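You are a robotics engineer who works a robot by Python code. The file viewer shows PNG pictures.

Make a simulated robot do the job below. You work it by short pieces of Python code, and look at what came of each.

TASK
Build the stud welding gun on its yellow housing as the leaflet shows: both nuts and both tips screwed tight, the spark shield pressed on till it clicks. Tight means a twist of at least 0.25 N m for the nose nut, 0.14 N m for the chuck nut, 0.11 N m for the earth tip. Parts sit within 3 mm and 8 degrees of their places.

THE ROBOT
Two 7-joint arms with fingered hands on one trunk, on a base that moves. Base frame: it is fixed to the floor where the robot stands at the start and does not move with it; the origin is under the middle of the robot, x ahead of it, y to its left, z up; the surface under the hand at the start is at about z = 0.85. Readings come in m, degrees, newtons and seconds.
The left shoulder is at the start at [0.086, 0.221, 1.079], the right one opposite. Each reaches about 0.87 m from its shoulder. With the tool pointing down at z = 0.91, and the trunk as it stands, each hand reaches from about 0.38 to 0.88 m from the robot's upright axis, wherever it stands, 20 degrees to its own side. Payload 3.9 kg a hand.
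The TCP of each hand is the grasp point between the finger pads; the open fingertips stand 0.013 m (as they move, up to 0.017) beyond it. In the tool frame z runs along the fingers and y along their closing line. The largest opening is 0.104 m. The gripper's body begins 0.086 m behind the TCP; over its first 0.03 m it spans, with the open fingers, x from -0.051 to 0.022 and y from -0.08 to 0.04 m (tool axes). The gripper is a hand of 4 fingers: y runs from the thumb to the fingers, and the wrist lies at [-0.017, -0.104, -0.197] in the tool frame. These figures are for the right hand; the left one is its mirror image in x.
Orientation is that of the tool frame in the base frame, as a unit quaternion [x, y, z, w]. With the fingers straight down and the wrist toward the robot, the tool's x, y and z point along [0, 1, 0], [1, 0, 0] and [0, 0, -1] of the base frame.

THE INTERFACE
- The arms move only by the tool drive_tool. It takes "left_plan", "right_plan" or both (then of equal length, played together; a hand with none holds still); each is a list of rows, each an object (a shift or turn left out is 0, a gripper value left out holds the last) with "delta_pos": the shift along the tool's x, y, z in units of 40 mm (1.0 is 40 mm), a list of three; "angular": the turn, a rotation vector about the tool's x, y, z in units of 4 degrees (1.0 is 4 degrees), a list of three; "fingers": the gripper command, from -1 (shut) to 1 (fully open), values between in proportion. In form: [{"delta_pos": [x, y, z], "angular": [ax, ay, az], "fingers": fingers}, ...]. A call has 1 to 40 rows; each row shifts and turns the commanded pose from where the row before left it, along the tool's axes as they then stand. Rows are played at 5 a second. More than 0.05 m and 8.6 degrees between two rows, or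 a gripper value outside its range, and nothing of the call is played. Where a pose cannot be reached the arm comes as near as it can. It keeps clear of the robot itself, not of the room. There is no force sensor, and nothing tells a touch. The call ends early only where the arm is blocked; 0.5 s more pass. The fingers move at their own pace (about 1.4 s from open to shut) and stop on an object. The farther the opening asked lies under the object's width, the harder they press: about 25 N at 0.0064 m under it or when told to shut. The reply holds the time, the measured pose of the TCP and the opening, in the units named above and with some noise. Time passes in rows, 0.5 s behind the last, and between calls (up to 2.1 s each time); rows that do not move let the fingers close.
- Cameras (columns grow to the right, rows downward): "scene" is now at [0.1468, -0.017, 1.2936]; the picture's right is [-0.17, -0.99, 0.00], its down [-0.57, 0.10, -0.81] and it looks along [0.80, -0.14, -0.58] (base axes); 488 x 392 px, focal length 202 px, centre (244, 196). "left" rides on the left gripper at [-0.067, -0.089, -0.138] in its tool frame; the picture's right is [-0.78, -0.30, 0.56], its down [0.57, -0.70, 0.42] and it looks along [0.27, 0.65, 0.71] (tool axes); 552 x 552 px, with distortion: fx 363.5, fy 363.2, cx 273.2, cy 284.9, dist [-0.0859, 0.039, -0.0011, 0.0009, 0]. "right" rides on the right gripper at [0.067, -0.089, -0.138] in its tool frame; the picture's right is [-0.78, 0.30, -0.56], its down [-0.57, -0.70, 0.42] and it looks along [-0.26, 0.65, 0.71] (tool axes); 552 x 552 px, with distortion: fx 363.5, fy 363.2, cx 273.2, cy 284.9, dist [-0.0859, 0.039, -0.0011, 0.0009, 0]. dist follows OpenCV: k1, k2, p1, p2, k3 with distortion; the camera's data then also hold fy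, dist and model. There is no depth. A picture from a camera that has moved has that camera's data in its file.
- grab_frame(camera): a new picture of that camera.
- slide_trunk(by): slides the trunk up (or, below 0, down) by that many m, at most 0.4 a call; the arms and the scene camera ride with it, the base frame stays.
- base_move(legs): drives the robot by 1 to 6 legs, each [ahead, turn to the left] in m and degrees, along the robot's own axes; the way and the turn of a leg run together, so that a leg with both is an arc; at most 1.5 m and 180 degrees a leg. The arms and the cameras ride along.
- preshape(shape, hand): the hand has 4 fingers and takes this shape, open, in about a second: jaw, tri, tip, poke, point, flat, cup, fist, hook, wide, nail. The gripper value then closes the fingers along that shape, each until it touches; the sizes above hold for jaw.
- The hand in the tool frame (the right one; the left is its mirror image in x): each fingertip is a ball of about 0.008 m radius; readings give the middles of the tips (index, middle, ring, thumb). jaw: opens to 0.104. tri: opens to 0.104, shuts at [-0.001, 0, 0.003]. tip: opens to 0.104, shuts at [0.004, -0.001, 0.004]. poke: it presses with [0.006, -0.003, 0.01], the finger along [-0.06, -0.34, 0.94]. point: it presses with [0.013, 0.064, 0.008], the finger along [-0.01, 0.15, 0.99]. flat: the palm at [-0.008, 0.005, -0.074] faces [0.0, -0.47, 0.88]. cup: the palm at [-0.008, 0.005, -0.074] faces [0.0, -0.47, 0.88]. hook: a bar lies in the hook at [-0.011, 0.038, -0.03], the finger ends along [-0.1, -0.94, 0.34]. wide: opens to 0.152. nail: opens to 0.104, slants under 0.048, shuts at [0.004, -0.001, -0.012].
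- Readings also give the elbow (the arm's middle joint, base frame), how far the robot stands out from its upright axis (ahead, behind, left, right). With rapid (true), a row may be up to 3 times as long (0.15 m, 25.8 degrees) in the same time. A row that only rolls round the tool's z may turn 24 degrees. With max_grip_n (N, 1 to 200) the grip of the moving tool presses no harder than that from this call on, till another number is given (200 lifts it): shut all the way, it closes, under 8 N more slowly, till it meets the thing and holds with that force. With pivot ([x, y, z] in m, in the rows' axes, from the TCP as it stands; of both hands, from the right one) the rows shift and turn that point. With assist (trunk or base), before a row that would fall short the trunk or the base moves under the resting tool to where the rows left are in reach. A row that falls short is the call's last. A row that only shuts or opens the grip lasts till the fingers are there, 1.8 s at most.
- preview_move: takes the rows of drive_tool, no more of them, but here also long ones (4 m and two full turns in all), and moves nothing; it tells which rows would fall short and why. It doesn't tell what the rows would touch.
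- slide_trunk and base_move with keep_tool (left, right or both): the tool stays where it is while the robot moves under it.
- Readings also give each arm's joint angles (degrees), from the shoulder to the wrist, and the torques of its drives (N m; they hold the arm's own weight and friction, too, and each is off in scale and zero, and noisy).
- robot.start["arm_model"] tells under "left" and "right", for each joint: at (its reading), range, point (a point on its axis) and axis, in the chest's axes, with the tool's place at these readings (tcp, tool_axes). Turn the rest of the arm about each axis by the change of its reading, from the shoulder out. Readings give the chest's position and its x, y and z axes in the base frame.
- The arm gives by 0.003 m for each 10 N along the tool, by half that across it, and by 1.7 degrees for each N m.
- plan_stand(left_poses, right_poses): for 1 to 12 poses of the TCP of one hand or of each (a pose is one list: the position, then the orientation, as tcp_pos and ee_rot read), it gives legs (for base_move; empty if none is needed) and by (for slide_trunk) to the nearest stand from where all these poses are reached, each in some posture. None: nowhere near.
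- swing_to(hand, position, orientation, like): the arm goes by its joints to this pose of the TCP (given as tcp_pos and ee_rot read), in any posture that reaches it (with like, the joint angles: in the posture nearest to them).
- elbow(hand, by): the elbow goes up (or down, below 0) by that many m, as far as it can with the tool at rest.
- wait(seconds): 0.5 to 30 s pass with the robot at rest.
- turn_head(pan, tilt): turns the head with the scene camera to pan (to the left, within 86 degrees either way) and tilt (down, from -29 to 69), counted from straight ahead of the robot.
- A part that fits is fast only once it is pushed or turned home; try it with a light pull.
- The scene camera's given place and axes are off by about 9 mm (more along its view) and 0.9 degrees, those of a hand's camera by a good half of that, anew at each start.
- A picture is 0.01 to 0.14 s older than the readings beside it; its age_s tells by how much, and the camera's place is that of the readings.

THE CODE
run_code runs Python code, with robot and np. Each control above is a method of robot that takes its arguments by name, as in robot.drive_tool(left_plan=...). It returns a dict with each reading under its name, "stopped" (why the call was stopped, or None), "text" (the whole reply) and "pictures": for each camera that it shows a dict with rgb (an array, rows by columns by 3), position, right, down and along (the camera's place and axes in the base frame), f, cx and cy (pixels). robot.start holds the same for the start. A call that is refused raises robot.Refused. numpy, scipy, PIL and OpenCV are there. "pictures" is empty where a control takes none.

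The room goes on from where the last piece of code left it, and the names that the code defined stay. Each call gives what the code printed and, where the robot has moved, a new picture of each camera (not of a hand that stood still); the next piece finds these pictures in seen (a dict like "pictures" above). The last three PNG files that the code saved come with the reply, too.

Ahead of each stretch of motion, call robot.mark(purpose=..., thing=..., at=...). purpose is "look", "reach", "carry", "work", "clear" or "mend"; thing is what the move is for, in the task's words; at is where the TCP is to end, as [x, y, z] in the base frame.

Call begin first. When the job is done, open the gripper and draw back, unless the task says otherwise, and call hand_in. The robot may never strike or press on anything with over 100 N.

Request:
begin()

```text
The code runs in /workdir/runs/start0.
time: 0.0
left_tcp_pos: [0.512, 0.1822, 1.0549]
left_ee_rot: [0.707, 0.707, -0.001, -0.001]
left_opening: 0.1035
left_shape: jaw
left_fingertips: [[-0.0117, 0.059, 0.003], [0.0106, 0.06, 0.004], [0.0351, 0.0603, 0.0002], [-0.0003, -0.0601, 0.0012]]
left_joint angles: [49.9, 52.4, -14.5, 130.9, 57.9, -115.1, 56.4]
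left_joint torques: [13.03, 5.52, 5.59, 1.19, -0.95, 0.47, -0.14]
left_elbow: [0.2887, 0.4161, 1.0014]
right_tcp_pos: [0.56, -0.23, 1.1325]
right_ee_rot: [0.707, 0.707, 0.0, 0.0]
right_opening: 0.1034
right_shape: jaw
right_fingertips: [[0.0116, 0.0588, 0.0028], [-0.0103, 0.0612, 0.0037], [-0.0347, 0.0593, -0.0003], [0.0003, -0.0601, 0.0009]]
right_joint angles: [78.0, 77.8, -35.5, 93.1, -99.1, 93.9, -148.4]
right_joint torques: [13.98, 5.27, 8.07, -1.88, 0.3, -0.69, 0.07]
right_elbow: [0.2519, -0.4529, 1.1474]
trunk travel left (down, up): [-0.525, 0.415]
robot x, y, heading: [0.0007, -0.0012, -0.1]
stands out: [0.638, 0.235, 0.49, 0.526]
chest position: [-0.0005, 0.0, 1.0733]
chest axes: [[1.0, 0.0, -0.0002], [0.0, 1.0, 0.0], [0.0002, 0.0, 1.0]]
head pan, tilt: [-9.9, 35.7]
at 0 s; pictures: scene, right, left
```

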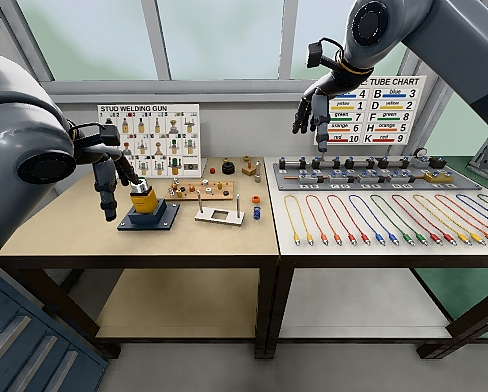

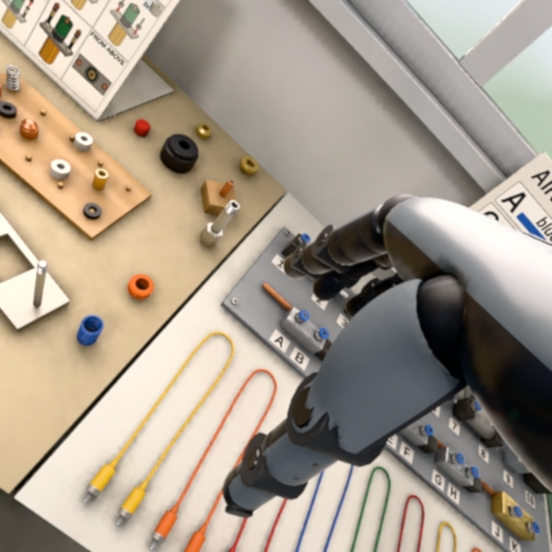

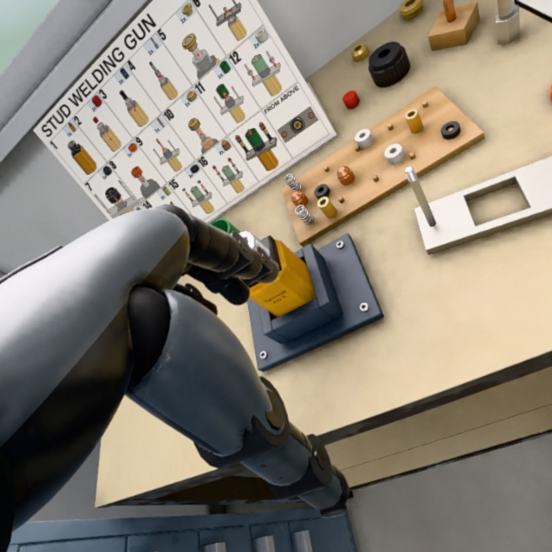

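```python
import numpy as np, cv2, os
from PIL import Image
print(robot.start.keys())
for k,v in robot.start['pictures'].items():
    print(k,{a:(b if a!='rgb' else b.shape) for a,b in v.items()})
print(robot.start['arm_model'])
def crop(p,x0,y0,x1,y1,s,name):
    im=p['rgb'] if isinstance(p,dict) else p
    c=im[y0:y1,x0:x1]
    c=cv2.resize(c,None,fx=s,fy=s,interpolation=cv2.INTER_CUBIC)
    Image.fromarray(c).save(name)
P0=robot.start['pictures']
crop(P0['scene'],80,90,290,250,5,'a.png')
crop(P0['left'],20,0,350,260,4,'b.png')
crop(P0['right'],0,0,300,370,3,'c.png')
print([m for m in dir(robot) if not m.startswith('_')])
```

```text
dict_keys(['stopped', 'text', 'time', 'left_tcp_pos', 'left_ee_rot', 'left_opening', 'left_shape', 'left_fingertips', 'left_joint angles', 'left_joint torques', 'left_elbow', 'right_tcp_pos', 'right_ee_rot', 'right_opening', 'right_shape', 'right_fingertips', 'right_joint angles', 'right_joint torques', 'right_elbow', 'trunk travel left (down, up)', 'robot x, y, heading', 'stands out', 'chest position', 'chest axes', 'head pan, tilt', 'pictures', 'arm_model'])
scene {'position': array([ 0.1468, -0.017 ,  1.2936]), 'right': array([-0.1712, -0.9852,  0.    ]), 'down': array([-0.575 ,  0.0999, -0.8121]), 'along': array([ 0.8001, -0.139 , -0.5836]), 'f': 201.5, 'cx': 244.0, 'cy': 196.0, 'age_s': 0.042, 'rgb': (392, 488, 3)}
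right {'position': array([ 0.472 , -0.1655,  1.2712]), 'right': array([ 0.2972, -0.7764,  0.5558]), 'down': array([-0.7017, -0.5723, -0.4243]), 'along': array([ 0.6475, -0.2639, -0.7149]), 'f': 363.5, 'cx': 273.2, 'cy': 284.9, 'fy': 363.2, 'dist': array([-0.0859,  0.039 , -0.0011,  0.0009,  0.    ]), 'model': 'radial', 'age_s': 0.022, 'rgb': (552, 552, 3)}
left {'position': array([0.4215, 0.1155, 1.193 ]), 'right': array([-0.2975, -0.7759, -0.5562]), 'down': array([-0.7026,  0.5725, -0.4227]), 'along': array([ 0.6465,  0.265 , -0.7155]), 'f': 363.5, 'cx': 273.2, 'cy': 284.9, 'fy': 363.2, 'dist': array([-0.0859,  0.039 , -0.0011,  0.0009,  0.    ]), 'model': 'radial', 'age_s': 0.021, 'rgb': (552, 552, 3)}
{'left': {'at': [49.92, 52.37, -14.45, 130.87, 57.88, -115.14, 56.42], 'range': [[-66.0, 170.0], [-23.0, 147.0], [-147.0, 147.0], [2.0, 144.0], [-164.0, 164.0], [-115.0, 115.0], [-172.0, 172.0]], 'point': [[0.0698, 0.1536, 0.0001], [0.0855, 0.2209, 0.0071], [0.1398, 0.2822, -0.0218], [0.2882, 0.4135, -0.0724], [0.3325, 0.3397, 0.0009], [0.4071, 0.1989, 0.1801], [0.4402, 0.199, 0.1361]], 'axis': [[0.0001, -0.9553, -0.2955], [0.6438, -0.2261, 0.7311], [-0.6254, -0.706, 0.3324], [0.2663, -0.5935, -0.7595], [-0.1453, 0.7542, -0.6403], [-0.6654, -0.5535, -0.5009], [-0.6011, -0.0005, 0.7992]], 'slides': [False, False, False, False, False, False, False], 'tcp': [0.5114, 0.1822, -0.0165], 'tool_axes': [[-0.0007, 1.0, 0.0001], [1.0, 0.0007, -0.0009], [-0.0009, 0.0001, -1.0]]}, 'right': {'at': [77.95, 77.82, -35.55, 93.12, -99.06, 93.86, -148.45], 'range': [[-66.0, 170.0], [-23.0, 147.0], [-147.0, 147.0], [2.0, 144.0], [-164.0, 164.0], [-115.0, 115.0], [-172.0, 172.0]], 'point': [[0.0698, -0.1535, 0.0001], [0.0899, -0.2182, 0.0156], [0.1315, -0.2931, 0.0295], [0.2484, -0.4535, 0.079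], [0.3334, -0.4214, 0.1463], [0.4555, -0.2479, 0.258], [0.4886, -0.2478, 0.2141]], 'axis': [[-0.0001, -0.9553, 0.2955], [-0.2085, -0.289, -0.9343], [0.4797, -0.8628, 0.1598], [-0.5722, -0.1695, 0.8024], [0.6381, 0.5226, 0.5654], [-0.4185, 0.8519, -0.3149], [0.6018, 0.0004, -0.7987]], 'slides': [False, False, False, False, False, False, False], 'tcp': [0.5599, -0.231, 0.0614], 'tool_axes': [[-0.0007, 1.0, 0.0], [1.0, 0.0007, -0.0001], [-0.0001, 0.0, -1.0]]}}
['Refused', 'start']
at 0 s; pictures: a.png, b.png, c.png
```

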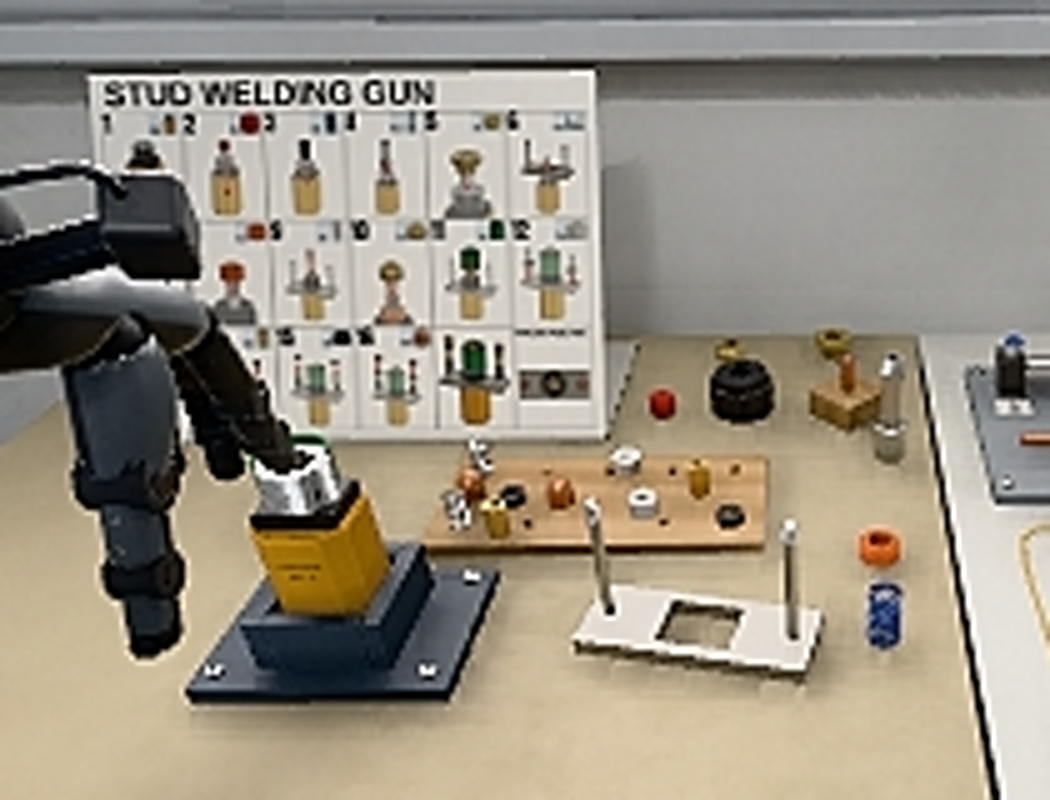

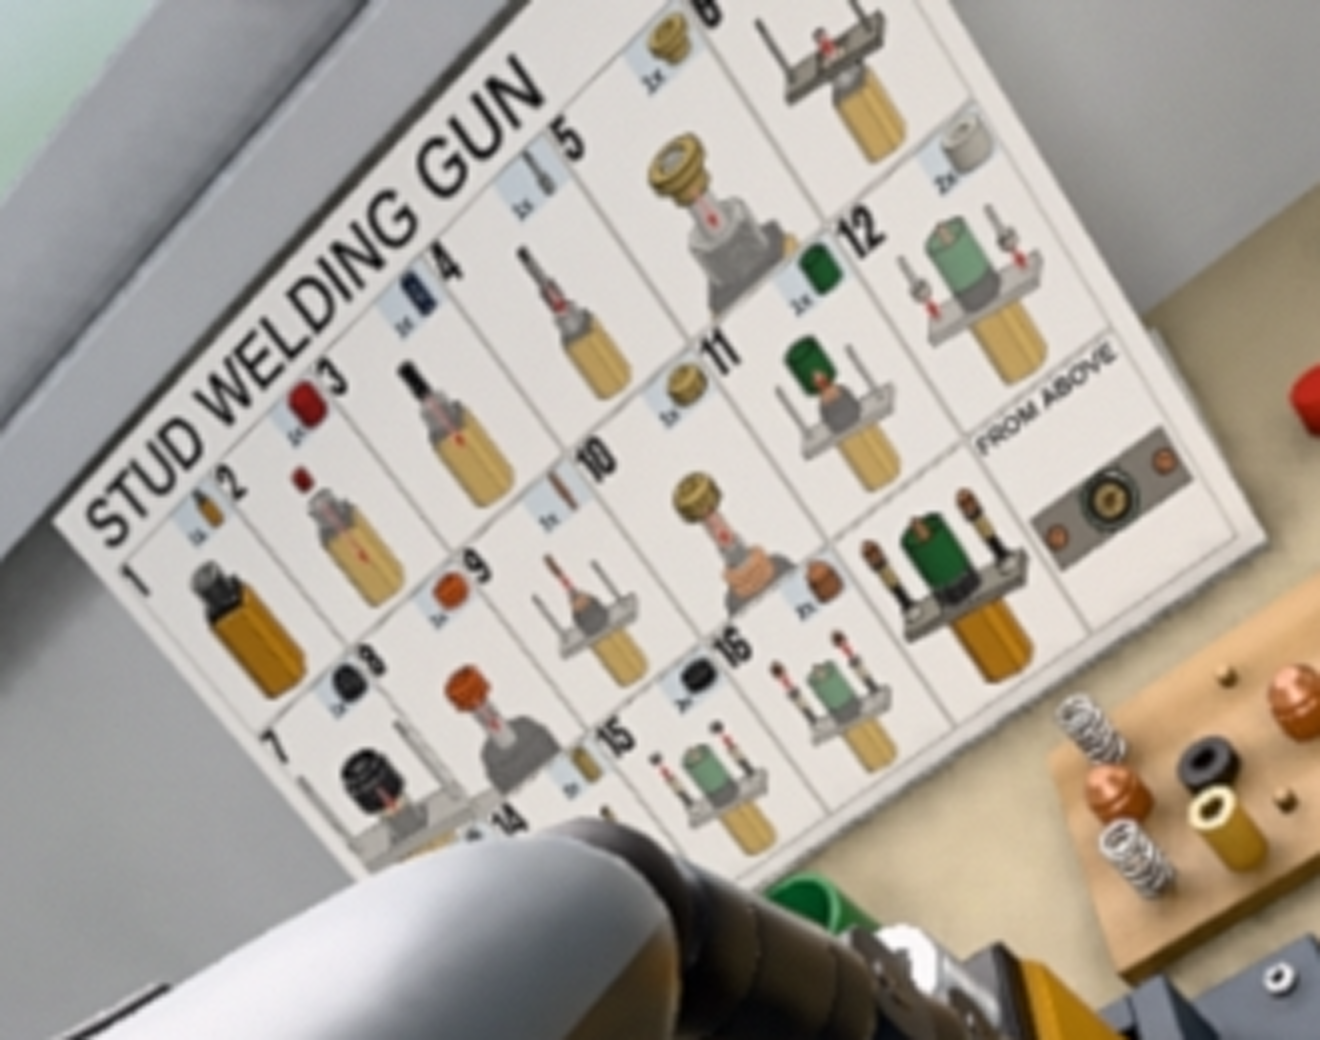

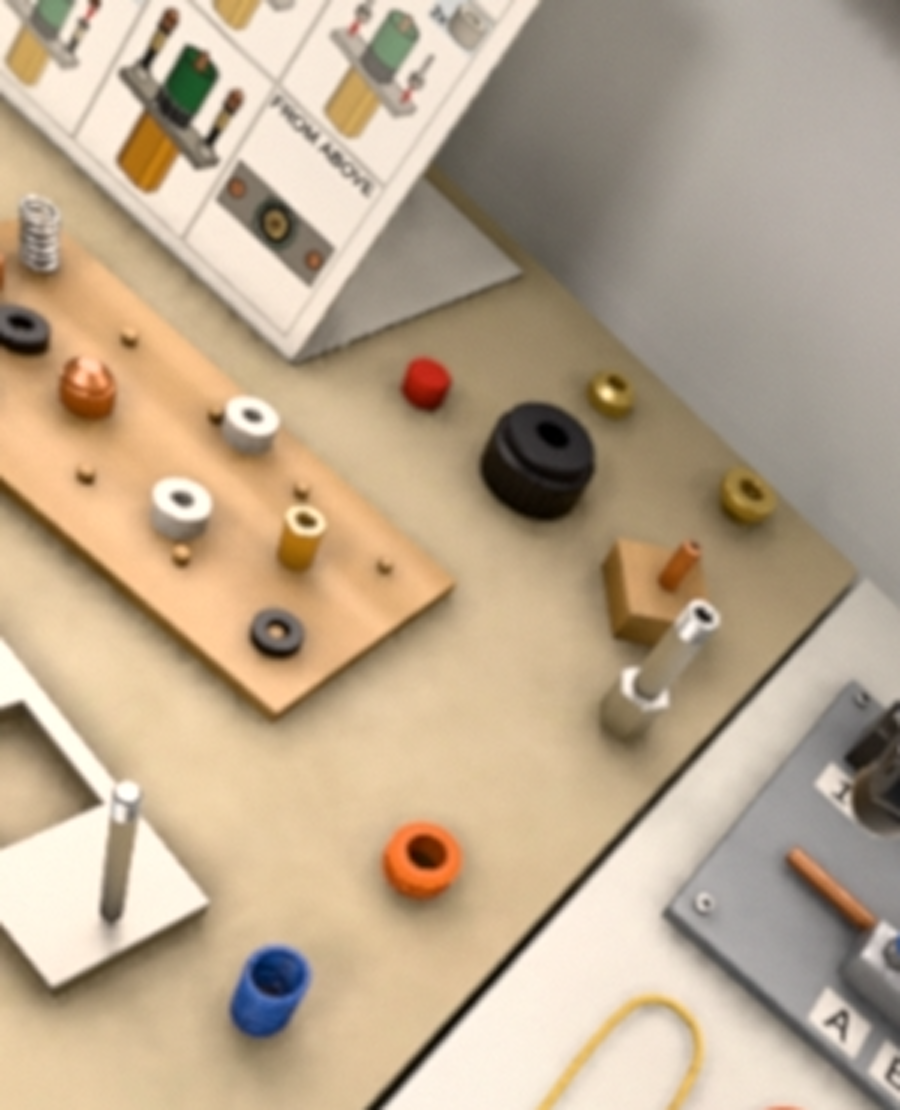

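```python
from scipy.spatial.transform import Rotation as Rot
r=robot.grab_frame(camera='left')
print(r['text']); print(r.keys())
def avg(cam,n=8):
    ps=[robot.grab_frame(camera=cam)['pictures'][cam] for _ in range(n)]
    p=dict(ps[-1]); 
    p['rgbf']=np.mean([q['rgb'].astype(np.float32) for q in ps],0)
    p['rgb']=np.clip(p['rgbf']+.5,0,255).astype(np.uint8)
    for k in ['position','right','down','along']:
        p[k]=np.mean([q[k] for q in ps],0)
    p['poss']=np.array([q['position'] for q in ps])
    return p
A0={c:avg(c) for c in ['left','right','scene']}
for c in A0: print(c,A0[c]['position'],A0[c]['poss'].std(0))
crop(A0['left'],0,0,552,552,2.5,'a.png')
crop(A0['right'],0,0,552,552,2.5,'b.png')
crop(A0['scene'],0,0,488,392,3,'c.png')
```

```text
taken
dict_keys(['stopped', 'text', 'taken', 'pictures'])
left [0.4215 0.1155 1.193 ] [0.00000000e+00 1.38777878e-17 2.22044605e-16]
right [ 0.472  -0.1655  1.2712] [0. 0. 0.]
scene [ 0.1468 -0.017   1.2936] [0.00000000e+00 0.00000000e+00 2.22044605e-16]
at 0 s; pictures: a.png, b.png, c.png
```

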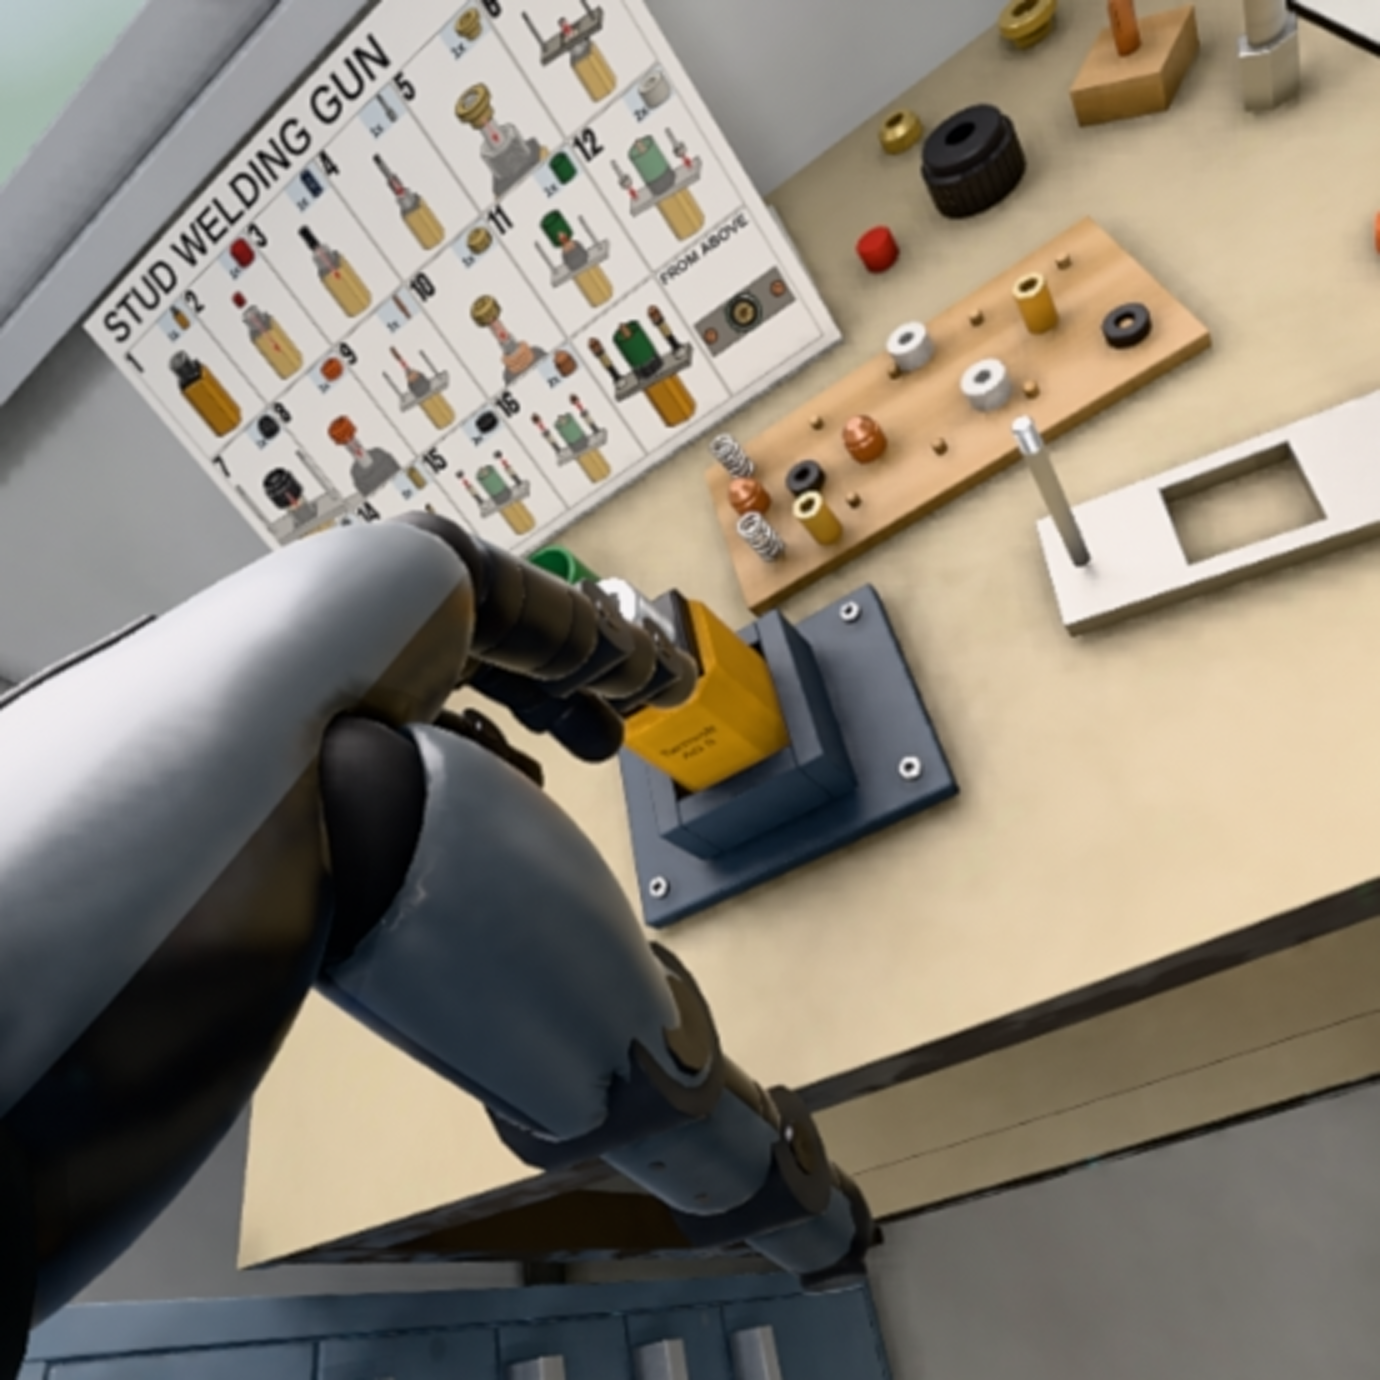

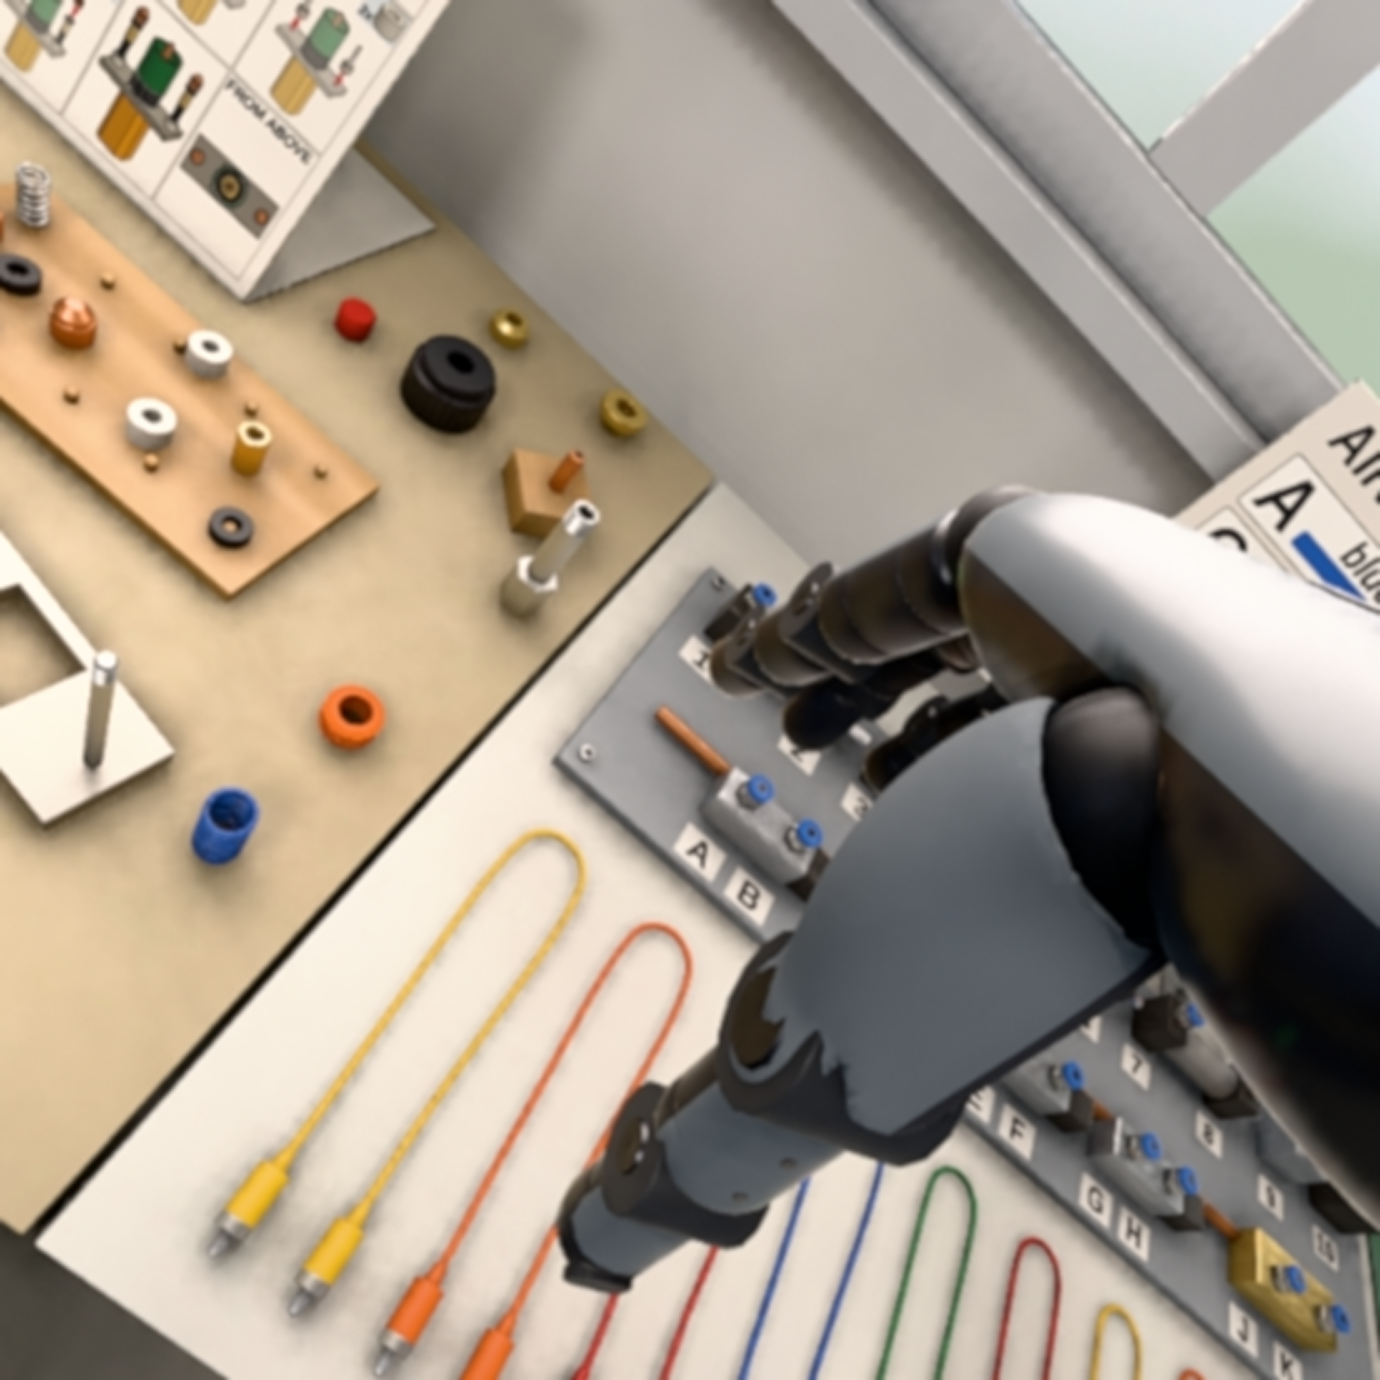

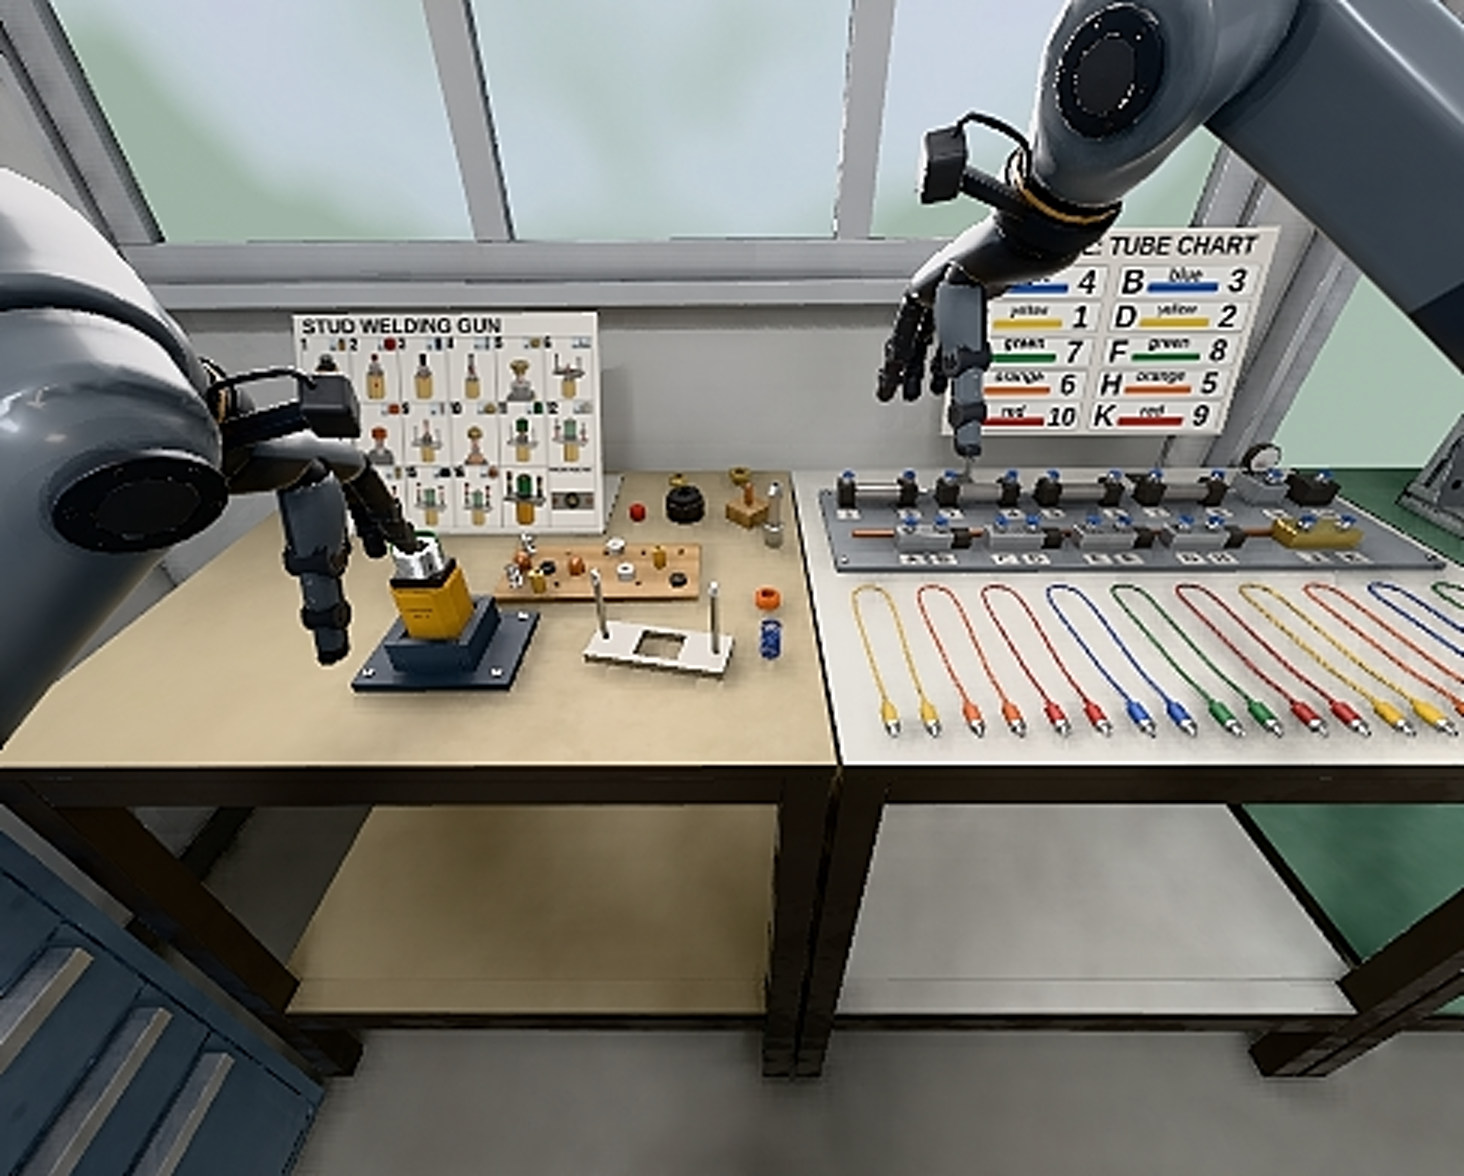

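```python
def camR(p): 
    R=np.array([p['right'],p['down'],p['along']]).T
    u,s,vt=np.linalg.svd(R); return u@vt
def Kd(p):
    K=np.array([[p['f'],0,p['cx']],[0,p.get('fy',p['f']),p['cy']],[0,0,1.]])
    d=np.array(p.get('dist',np.zeros(5)),float)
    return K,d
def ray(p,uv):
    K,d=Kd(p)
    n=cv2.undistortPointsIter(np.array(uv,float).reshape(-1,1,2),K,d,None,None,(3,50,1e-10)).reshape(-1,2)
    v=np.c_[n,np.ones(len(n))]@camR(p).T
    v/=np.linalg.norm(v,axis=1)[:,None]
    return v[0] if np.ndim(uv)==1 else v
def proj(p,X):
    K,d=Kd(p); X=np.array(X,float); one=X.ndim==1
    c=(X.reshape(-1,3)-p['position'])@camR(p)
    x=c[:,0]/c[:,2]; y=c[:,1]/c[:,2]; r2=x*x+y*y
    r2c=np.minimum(r2,2.0)
    k=1+d[0]*r2c+d[1]*r2c*r2c+d[4]*r2c**3
    xd=x*k+2*d[2]*x*y+d[3]*(r2+2*x*x); yd=y*k+d[2]*(r2+2*y*y)+2*d[3]*x*y
    uv=np.c_[K[0,0]*xd+K[0,2],K[1,1]*yd+K[1,2]]
    return uv[0] if one else uv
def onz(p,uv,z):
    v=ray(p,uv); o=np.array(p['position'])
    t=(z-o[2])/v[...,2]
    return o+v*(t[...,None] if np.ndim(t) else t)
def tri(obs):
    A=np.zeros((3,3)); b=np.zeros(3)
    for p,uv in obs:
        v=ray(p,uv); M=np.eye(3)-np.outer(v,v); A+=M; b+=M@p['position']
    X=np.linalg.solve(A,b)
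    return X,[np.round(proj(p,X)-uv,1) for p,uv in obs]
def warp(p,O,U,V,w,h,interp=cv2.INTER_CUBIC):
    # picture of plane O+U*i+V*j
    i,j=np.meshgrid(np.arange(w),np.arange(h))
    X=np.array(O)+i[...,None]*np.array(U)+j[...,None]*np.array(V)
    uv=proj(p,X.reshape(-1,3)).reshape(h,w,2).astype(np.float32)
    im=p.get('rgbf',p['rgb'].astype(np.float32))
    return np.clip(cv2.remap(im,uv[...,0],uv[...,1],interp),0,255).astype(np.uint8)
def save(a,n): Image.fromarray(a).save(n)
L,Rr,S=A0['left'],A0['right'],A0['scene']
def d(u,v,s): return np.array([(u+.5)/s-.5,(v+.5)/s-.5])
pts={'leafBR':[(L,d(843,338,2.5)),(Rr,d(243,298,2.5)),(S,d(604,533,3))],
'leafTL':[(L,d(82,322,2.5)),(S,d(293,314,3))],
'boardFR':[(L,d(1211,336,2.5)),(Rr,d(229,594,2.5)),(S,d(699,597,3))],
'boardBR':[(L,d(1088,217,2.5)),(Rr,d(378,487,2.5)),(S,d(701,545,3))],
'red':[(L,d(877,249,2.5)),(Rr,d(355,319,2.5)),(S,d(637,512,3))],
'blacknut':[(L,d(961,134,2.5)),(Rr,d(459,362,2.5))],
'white1':[(L,d(906,340,2.5)),(Rr,d(210,346,2.5))],
'white2':[(L,d(983,375,2.5)),(Rr,d(152,415,2.5))],
'sleeve':[(L,d(1029,287,2.5)),(Rr,d(254,433,2.5))],
'ring':[(L,d(1126,321,2.5)),(Rr,d(231,524,2.5))],
'chucknut':[(L,d(897,120,2.5)),(Rr,d(513,321,2.5))],
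'bush':[(L,d(1025,10,2.5)),(Rr,d(625,408,2.5))],
}
for k,o in pts.items():
    X,e=tri(o); print(k,np.round(X,4),e)
```

```text
leafBR [0.9185 0.0456 0.8446] [array([ 1.2, -6.7]), array([1. , 0.4]), array([-1.8,  1.8])]
leafTL [1.1703 0.4538 1.1053] [array([ 1.8, -5.6]), array([-2.5,  1. ])]
boardFR [ 0.738  -0.0716  0.8463] [array([ 1.6, -8.6]), array([0.6, 0.1]), array([-1.6,  2.2])]
boardBR [ 0.8591 -0.0892  0.8463] [array([ 1.7, -6.6]), array([ 1.4, -0.2]), array([-1.5,  1.8])]
red [ 0.9635 -0.0057  0.8491] [array([ 0.9, -6.1]), array([ 1.1, -0.4]), array([-1.4,  1.9])]
blacknut [ 0.9671 -0.0748  0.8667] [array([-1.3, -1. ]), array([-0.4,  1.4])]
white1 [0.8624 0.0312 0.85  ] [array([-0.8, -0.6]), array([-0.3,  1. ])]
white2 [0.7961 0.0184 0.8525] [array([-0.7, -0.5]), array([-0.2,  0.8])]
sleeve [ 0.8171 -0.0258  0.8634] [array([-1.2, -0.9]), array([-0.4,  1.4])]
ring [ 0.7724 -0.0472  0.8456] [array([-1.1, -0.7]), array([-0.4,  1.2])]
chucknut [ 1.0725 -0.0752  0.8443] [array([-1. , -0.8]), array([-0.4,  1.2])]
bush [ 1.0737 -0.18    0.8449] [array([-1.6, -1.3]), array([-0.7,  1.8])]
at 0 s; pictures: none, as the robot has not moved
```

```python
def nrm(p,uv):
    K,dd=Kd(p); return cv2.undistortPointsIter(np.array(uv,float).reshape(-1,1,2),K,dd,None,None,(3,50,1e-10)).reshape(-1,2)
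# leaflet plane from corners
BR=np.array([0.9185,0.0456,0.8446]); 
# table direction from scene: horizontal edge
e1=onz(S,d(0,765,3),0.84); e2=onz(S,d(835,765,3),0.84); print(e1,e2)
u=(e2-e1)/np.linalg.norm(e2-e1); print(np.degrees(np.arctan2(u[1],u[0])))
n=np.array([-u[1],u[0],0]); print(n)
# top view
z=0.84
for nm,p in [('a',L),('b',Rr),('c',S)]:
    im=warp(p,[1.2,0.45,z],[0,-.0007,0],[-.0007,0,0],1100,1100)
    for x in np.arange(0.5,1.21,0.1):
        j=int((1.2-x)/.0007); cv2.line(im,(0,j),(15,j),(255,0,0),1); cv2.putText(im,'%.1f'%x,(18,j+4),0,.5,(255,0,0),1)
    for y in np.arange(-0.3,0.41,0.1):
        i=int((0.45-y)/.0007); cv2.line(im,(i,0),(i,15),(255,0,0),1); cv2.putText(im,'%.1f'%y,(i-10,30),0,.5,(255,0,0),1)
    save(im,nm+'.png')
```

```text
[0.61159446 0.58304564 0.84      ] [ 0.48079039 -0.16976655  0.84      ]
-99.85695682782041
[ 0.98523821 -0.17118899  0.        ]
at 0 s; pictures: a.png, b.png, c.png
```

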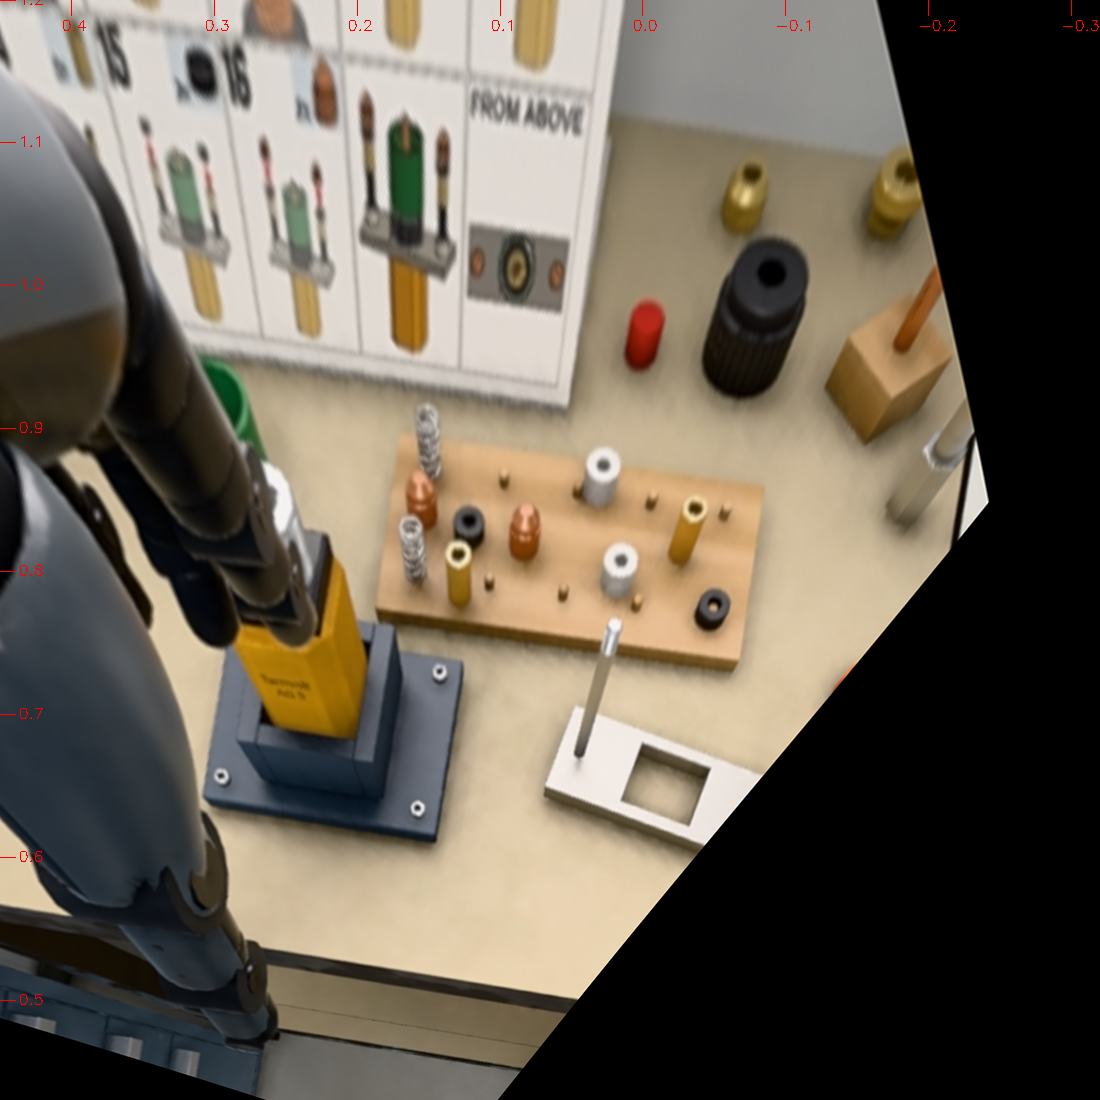

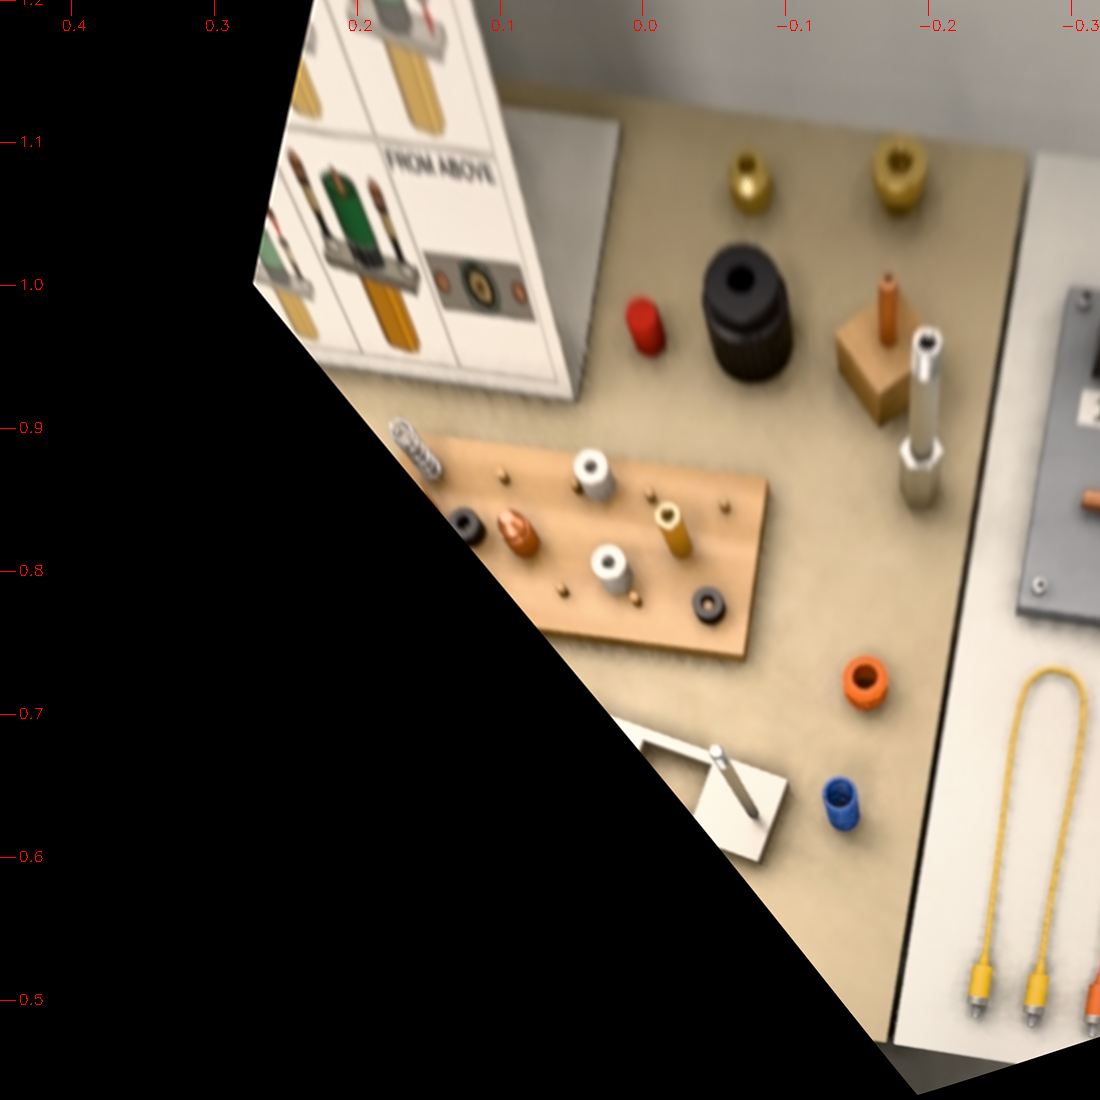

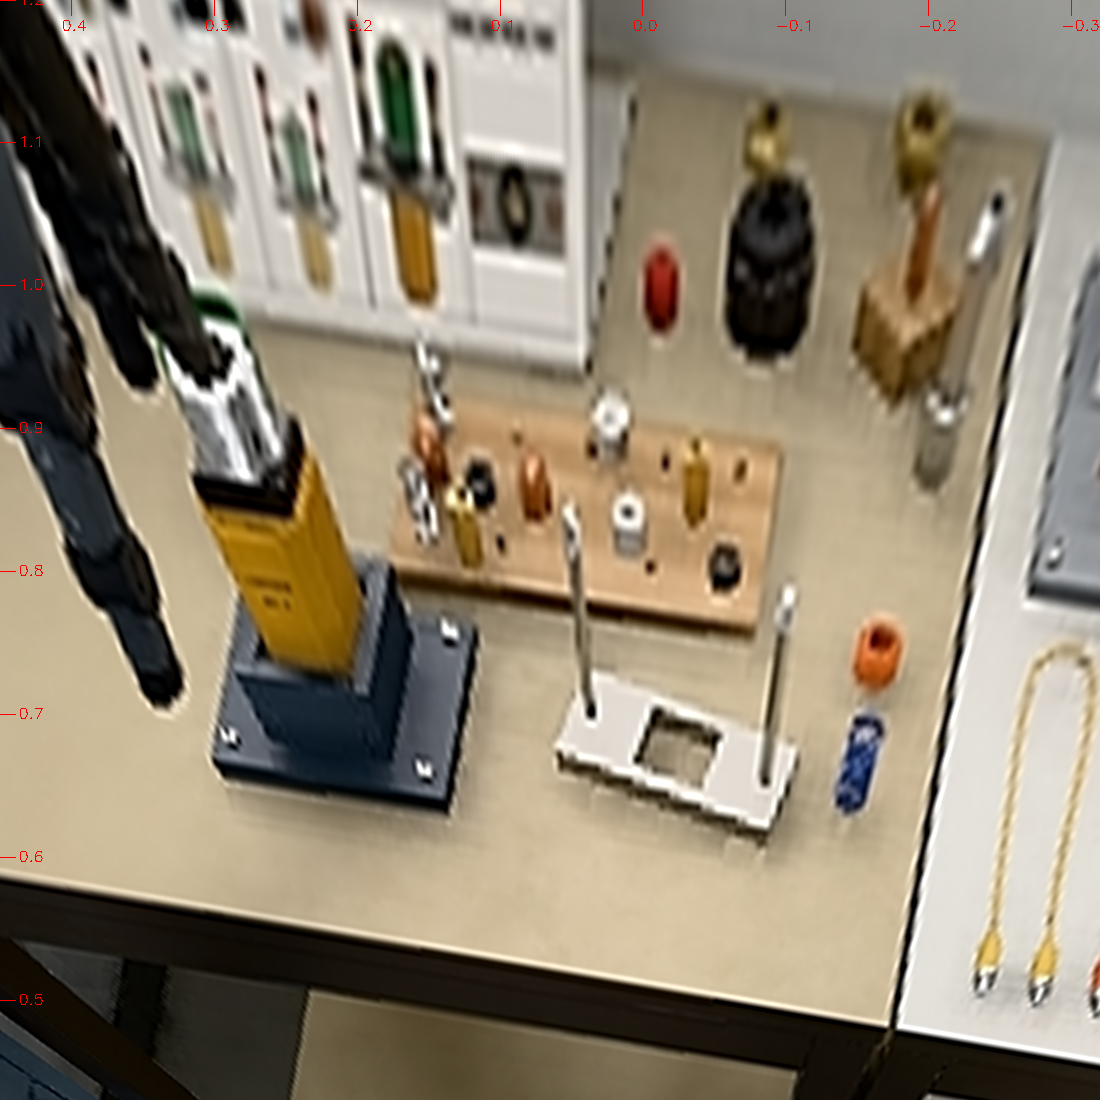

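```python
# homography from leaflet grid corners seen in left picture
src=np.array([d(82,322,2.5),d(843,338,2.5)])
# plane: BR, bottom direction, lean
ang=np.radians(-7.5); ub=np.array([np.sin(ang),-np.cos(ang),0])*1  # to the right
nb=np.array([np.cos(ang),np.sin(ang),0])
from scipy.optimize import least_squares
BRl=onz(L,d(843,338,2.5),0.845)
def f(x):
    W,H,lean,a=x
    ub=np.array([np.sin(a),-np.cos(a),0]); nb=np.array([np.cos(a),np.sin(a),0])
    up=nb*np.sin(lean)+np.array([0,0,np.cos(lean)])
    TL=BRl-W*ub+H*up
    r=list(proj(L,TL)-d(82,322,2.5))
    def dist(P,Q,q):
        a_=nrm(L,proj(L,P))[0]; b_=nrm(L,proj(L,Q))[0]; c=nrm(L,q)[0]
        t=(b_-a_)/np.linalg.norm(b_-a_); return 363*(t[0]*(c-a_)[1]-t[1]*(c-a_)[0])
    r.append(dist(BRl,BRl+.1*up,d(652,2,2.5)))
    r.append(dist(BRl,BRl-.1*ub,d(516,556,2.5)))
    r.append(dist(TL,TL+.1*ub,d(383,2,2.5)))
    r.append(dist(TL,TL-.1*up,d(275,551,2.5)))
    return r
s=least_squares(f,[.42,.3,.3,ang]); print(s.x,np.degrees(s.x[2:]),s.fun)
W,H,lean,a=s.x
ub=np.array([np.sin(a),-np.cos(a),0]); nb=np.array([np.cos(a),np.sin(a),0]); up=nb*np.sin(lean)+np.array([0,0,np.cos(lean)])
TL=BRl-W*ub+H*up
LEAF=(TL,ub,up,W,H)
k=W/1600
im=warp(L,TL,ub*k,-up*k,1600,int(H/k),cv2.INTER_LANCZOS4); save(im,'a.png')
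```

```text
[ 0.42784361  0.29934152  0.51235204 -0.18912462] [ 29.35560976 -10.83604256] [ 0.51929123  0.32212242  0.89876432 -0.96245568  0.43507615 -0.11739088]
at 0 s; pictures: a.png
```

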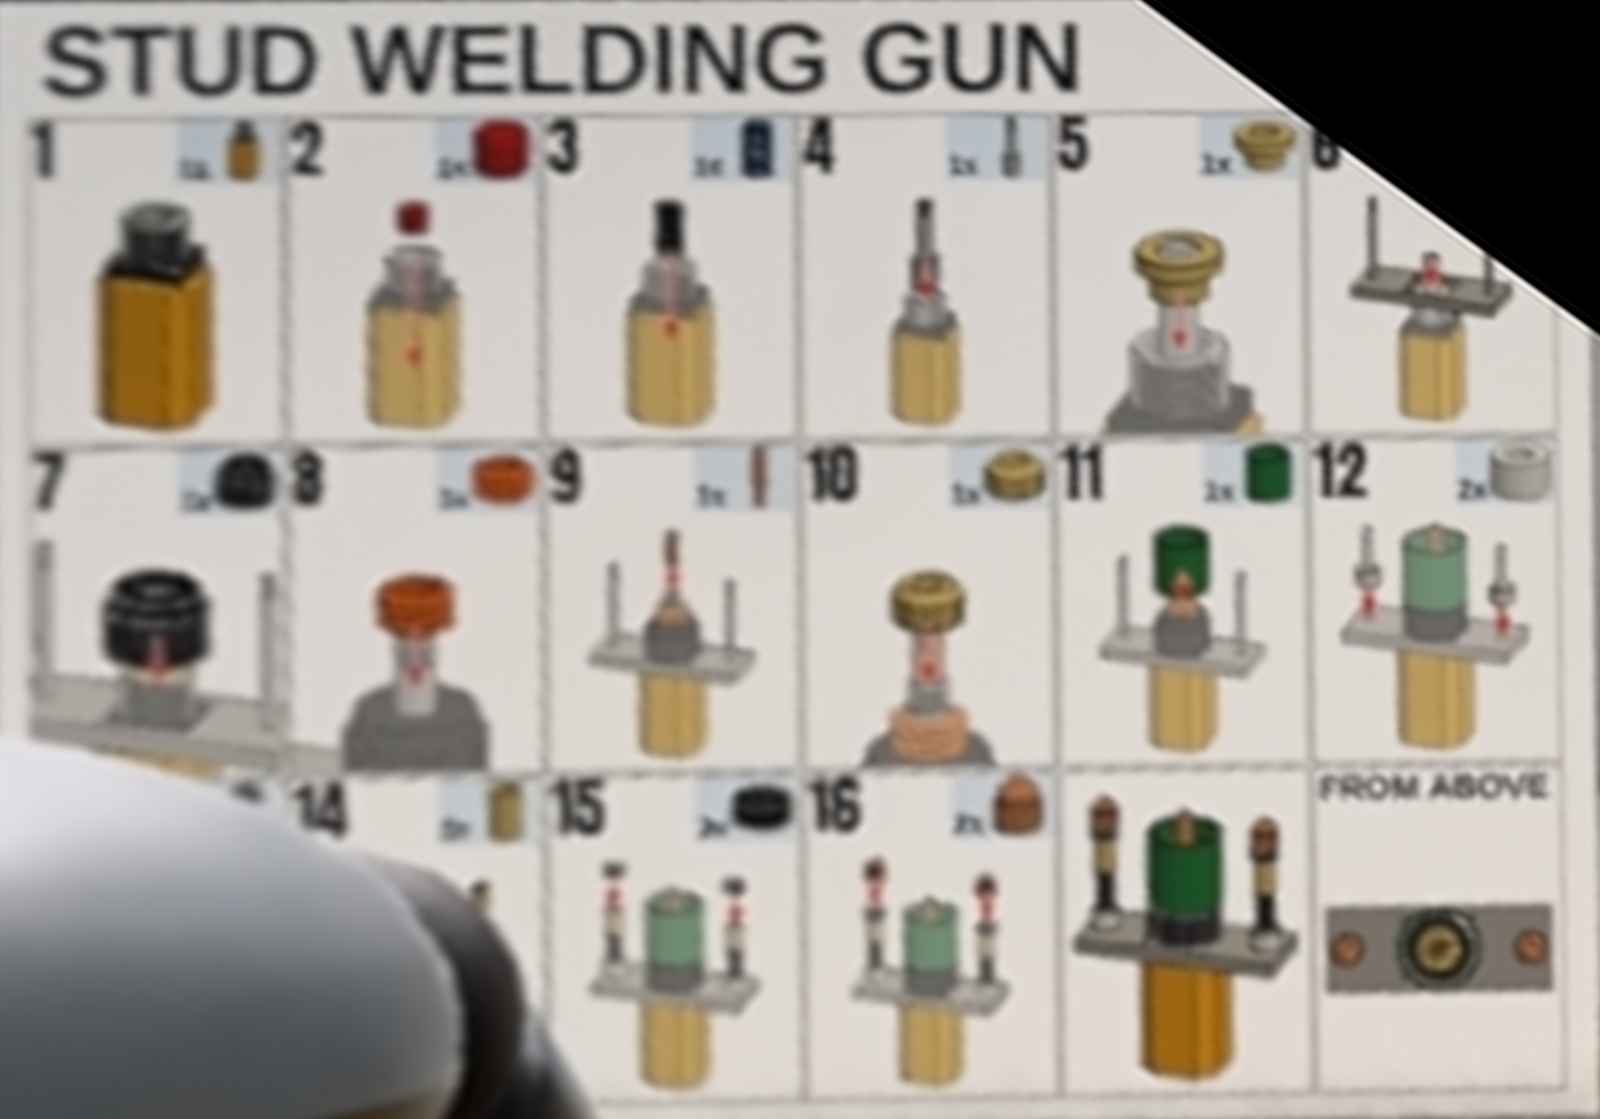

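```python
import time
def Rdown(yaw,pitch=0,roll=0):
    # tool z down, tool y (thumb->fingers) along heading yaw; pitch>0 tilts the fingers forward (about tool x); roll about tool y
    a=np.radians(yaw)
    y=np.array([np.cos(a),np.sin(a),0]); z=np.array([0,0,-1.]); x=np.cross(y,z)
    R=np.c_[x,y,z]
    return R@Rot.from_rotvec([-np.radians(pitch),0,0]).as_matrix()@Rot.from_rotvec([0,np.radians(roll),0]).as_matrix()
print(Rdown(0),Rdown(0,20))
def q_(R): return Rot.from_matrix(R).as_quat()
def pose(p,R): return [float(v) for v in list(p)+list(q_(R))]
poses=[pose([1.07,-0.18,0.855],Rdown(0)),pose([1.07,-0.075,0.85],Rdown(0)),pose([0.62,-0.14,0.87],Rdown(20)),pose([0.68,0.22,1.0],Rdown(40)),pose([0.68,0.22,1.15],Rdown(40)),pose([0.85,0.28,0.9],Rdown(30))]
r=robot.plan_stand(right_poses=poses); print(r['text'])
for p in poses:
    r=robot.plan_stand(right_poses=[p]); print(p[:3],r['text'])
```

```text
[[ 0.  1.  0.]
 [ 1.  0.  0.]
 [ 0.  0. -1.]] [[ 0.          0.93969262  0.34202014]
 [ 1.          0.          0.        ]
 [ 0.          0.34202014 -0.93969262]]
legs: [[0.15, 0.0], [0.0, 60.0]]
by: 0.0
[1.07, -0.18, 0.855] legs: [[0.0, -45.0], [0.2121, 0.0], [0.0, 105.0]]
by: 0.0
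[1.07, -0.075, 0.85] legs: [[0.0, -26.6], [0.1677, 0.0], [0.0, 86.6]]
by: 0.0
[0.62, -0.14, 0.87] legs: []
by: 0.0
[0.68, 0.22, 1.0] legs: [[0.0, 26.6], [0.1677, 0.0], [0.0, -26.6]]
by: 0.0
[0.68, 0.22, 1.15] legs: [[0.0, 45.0], [0.2121, 0.0], [0.0, -45.0]]
by: 0.0
[0.85, 0.28, 0.9] legs: [[0.0, 45.0], [0.3182, 0.0], [0.0, -45.0]]
by: 0.0
at 0 s; pictures: scene
```

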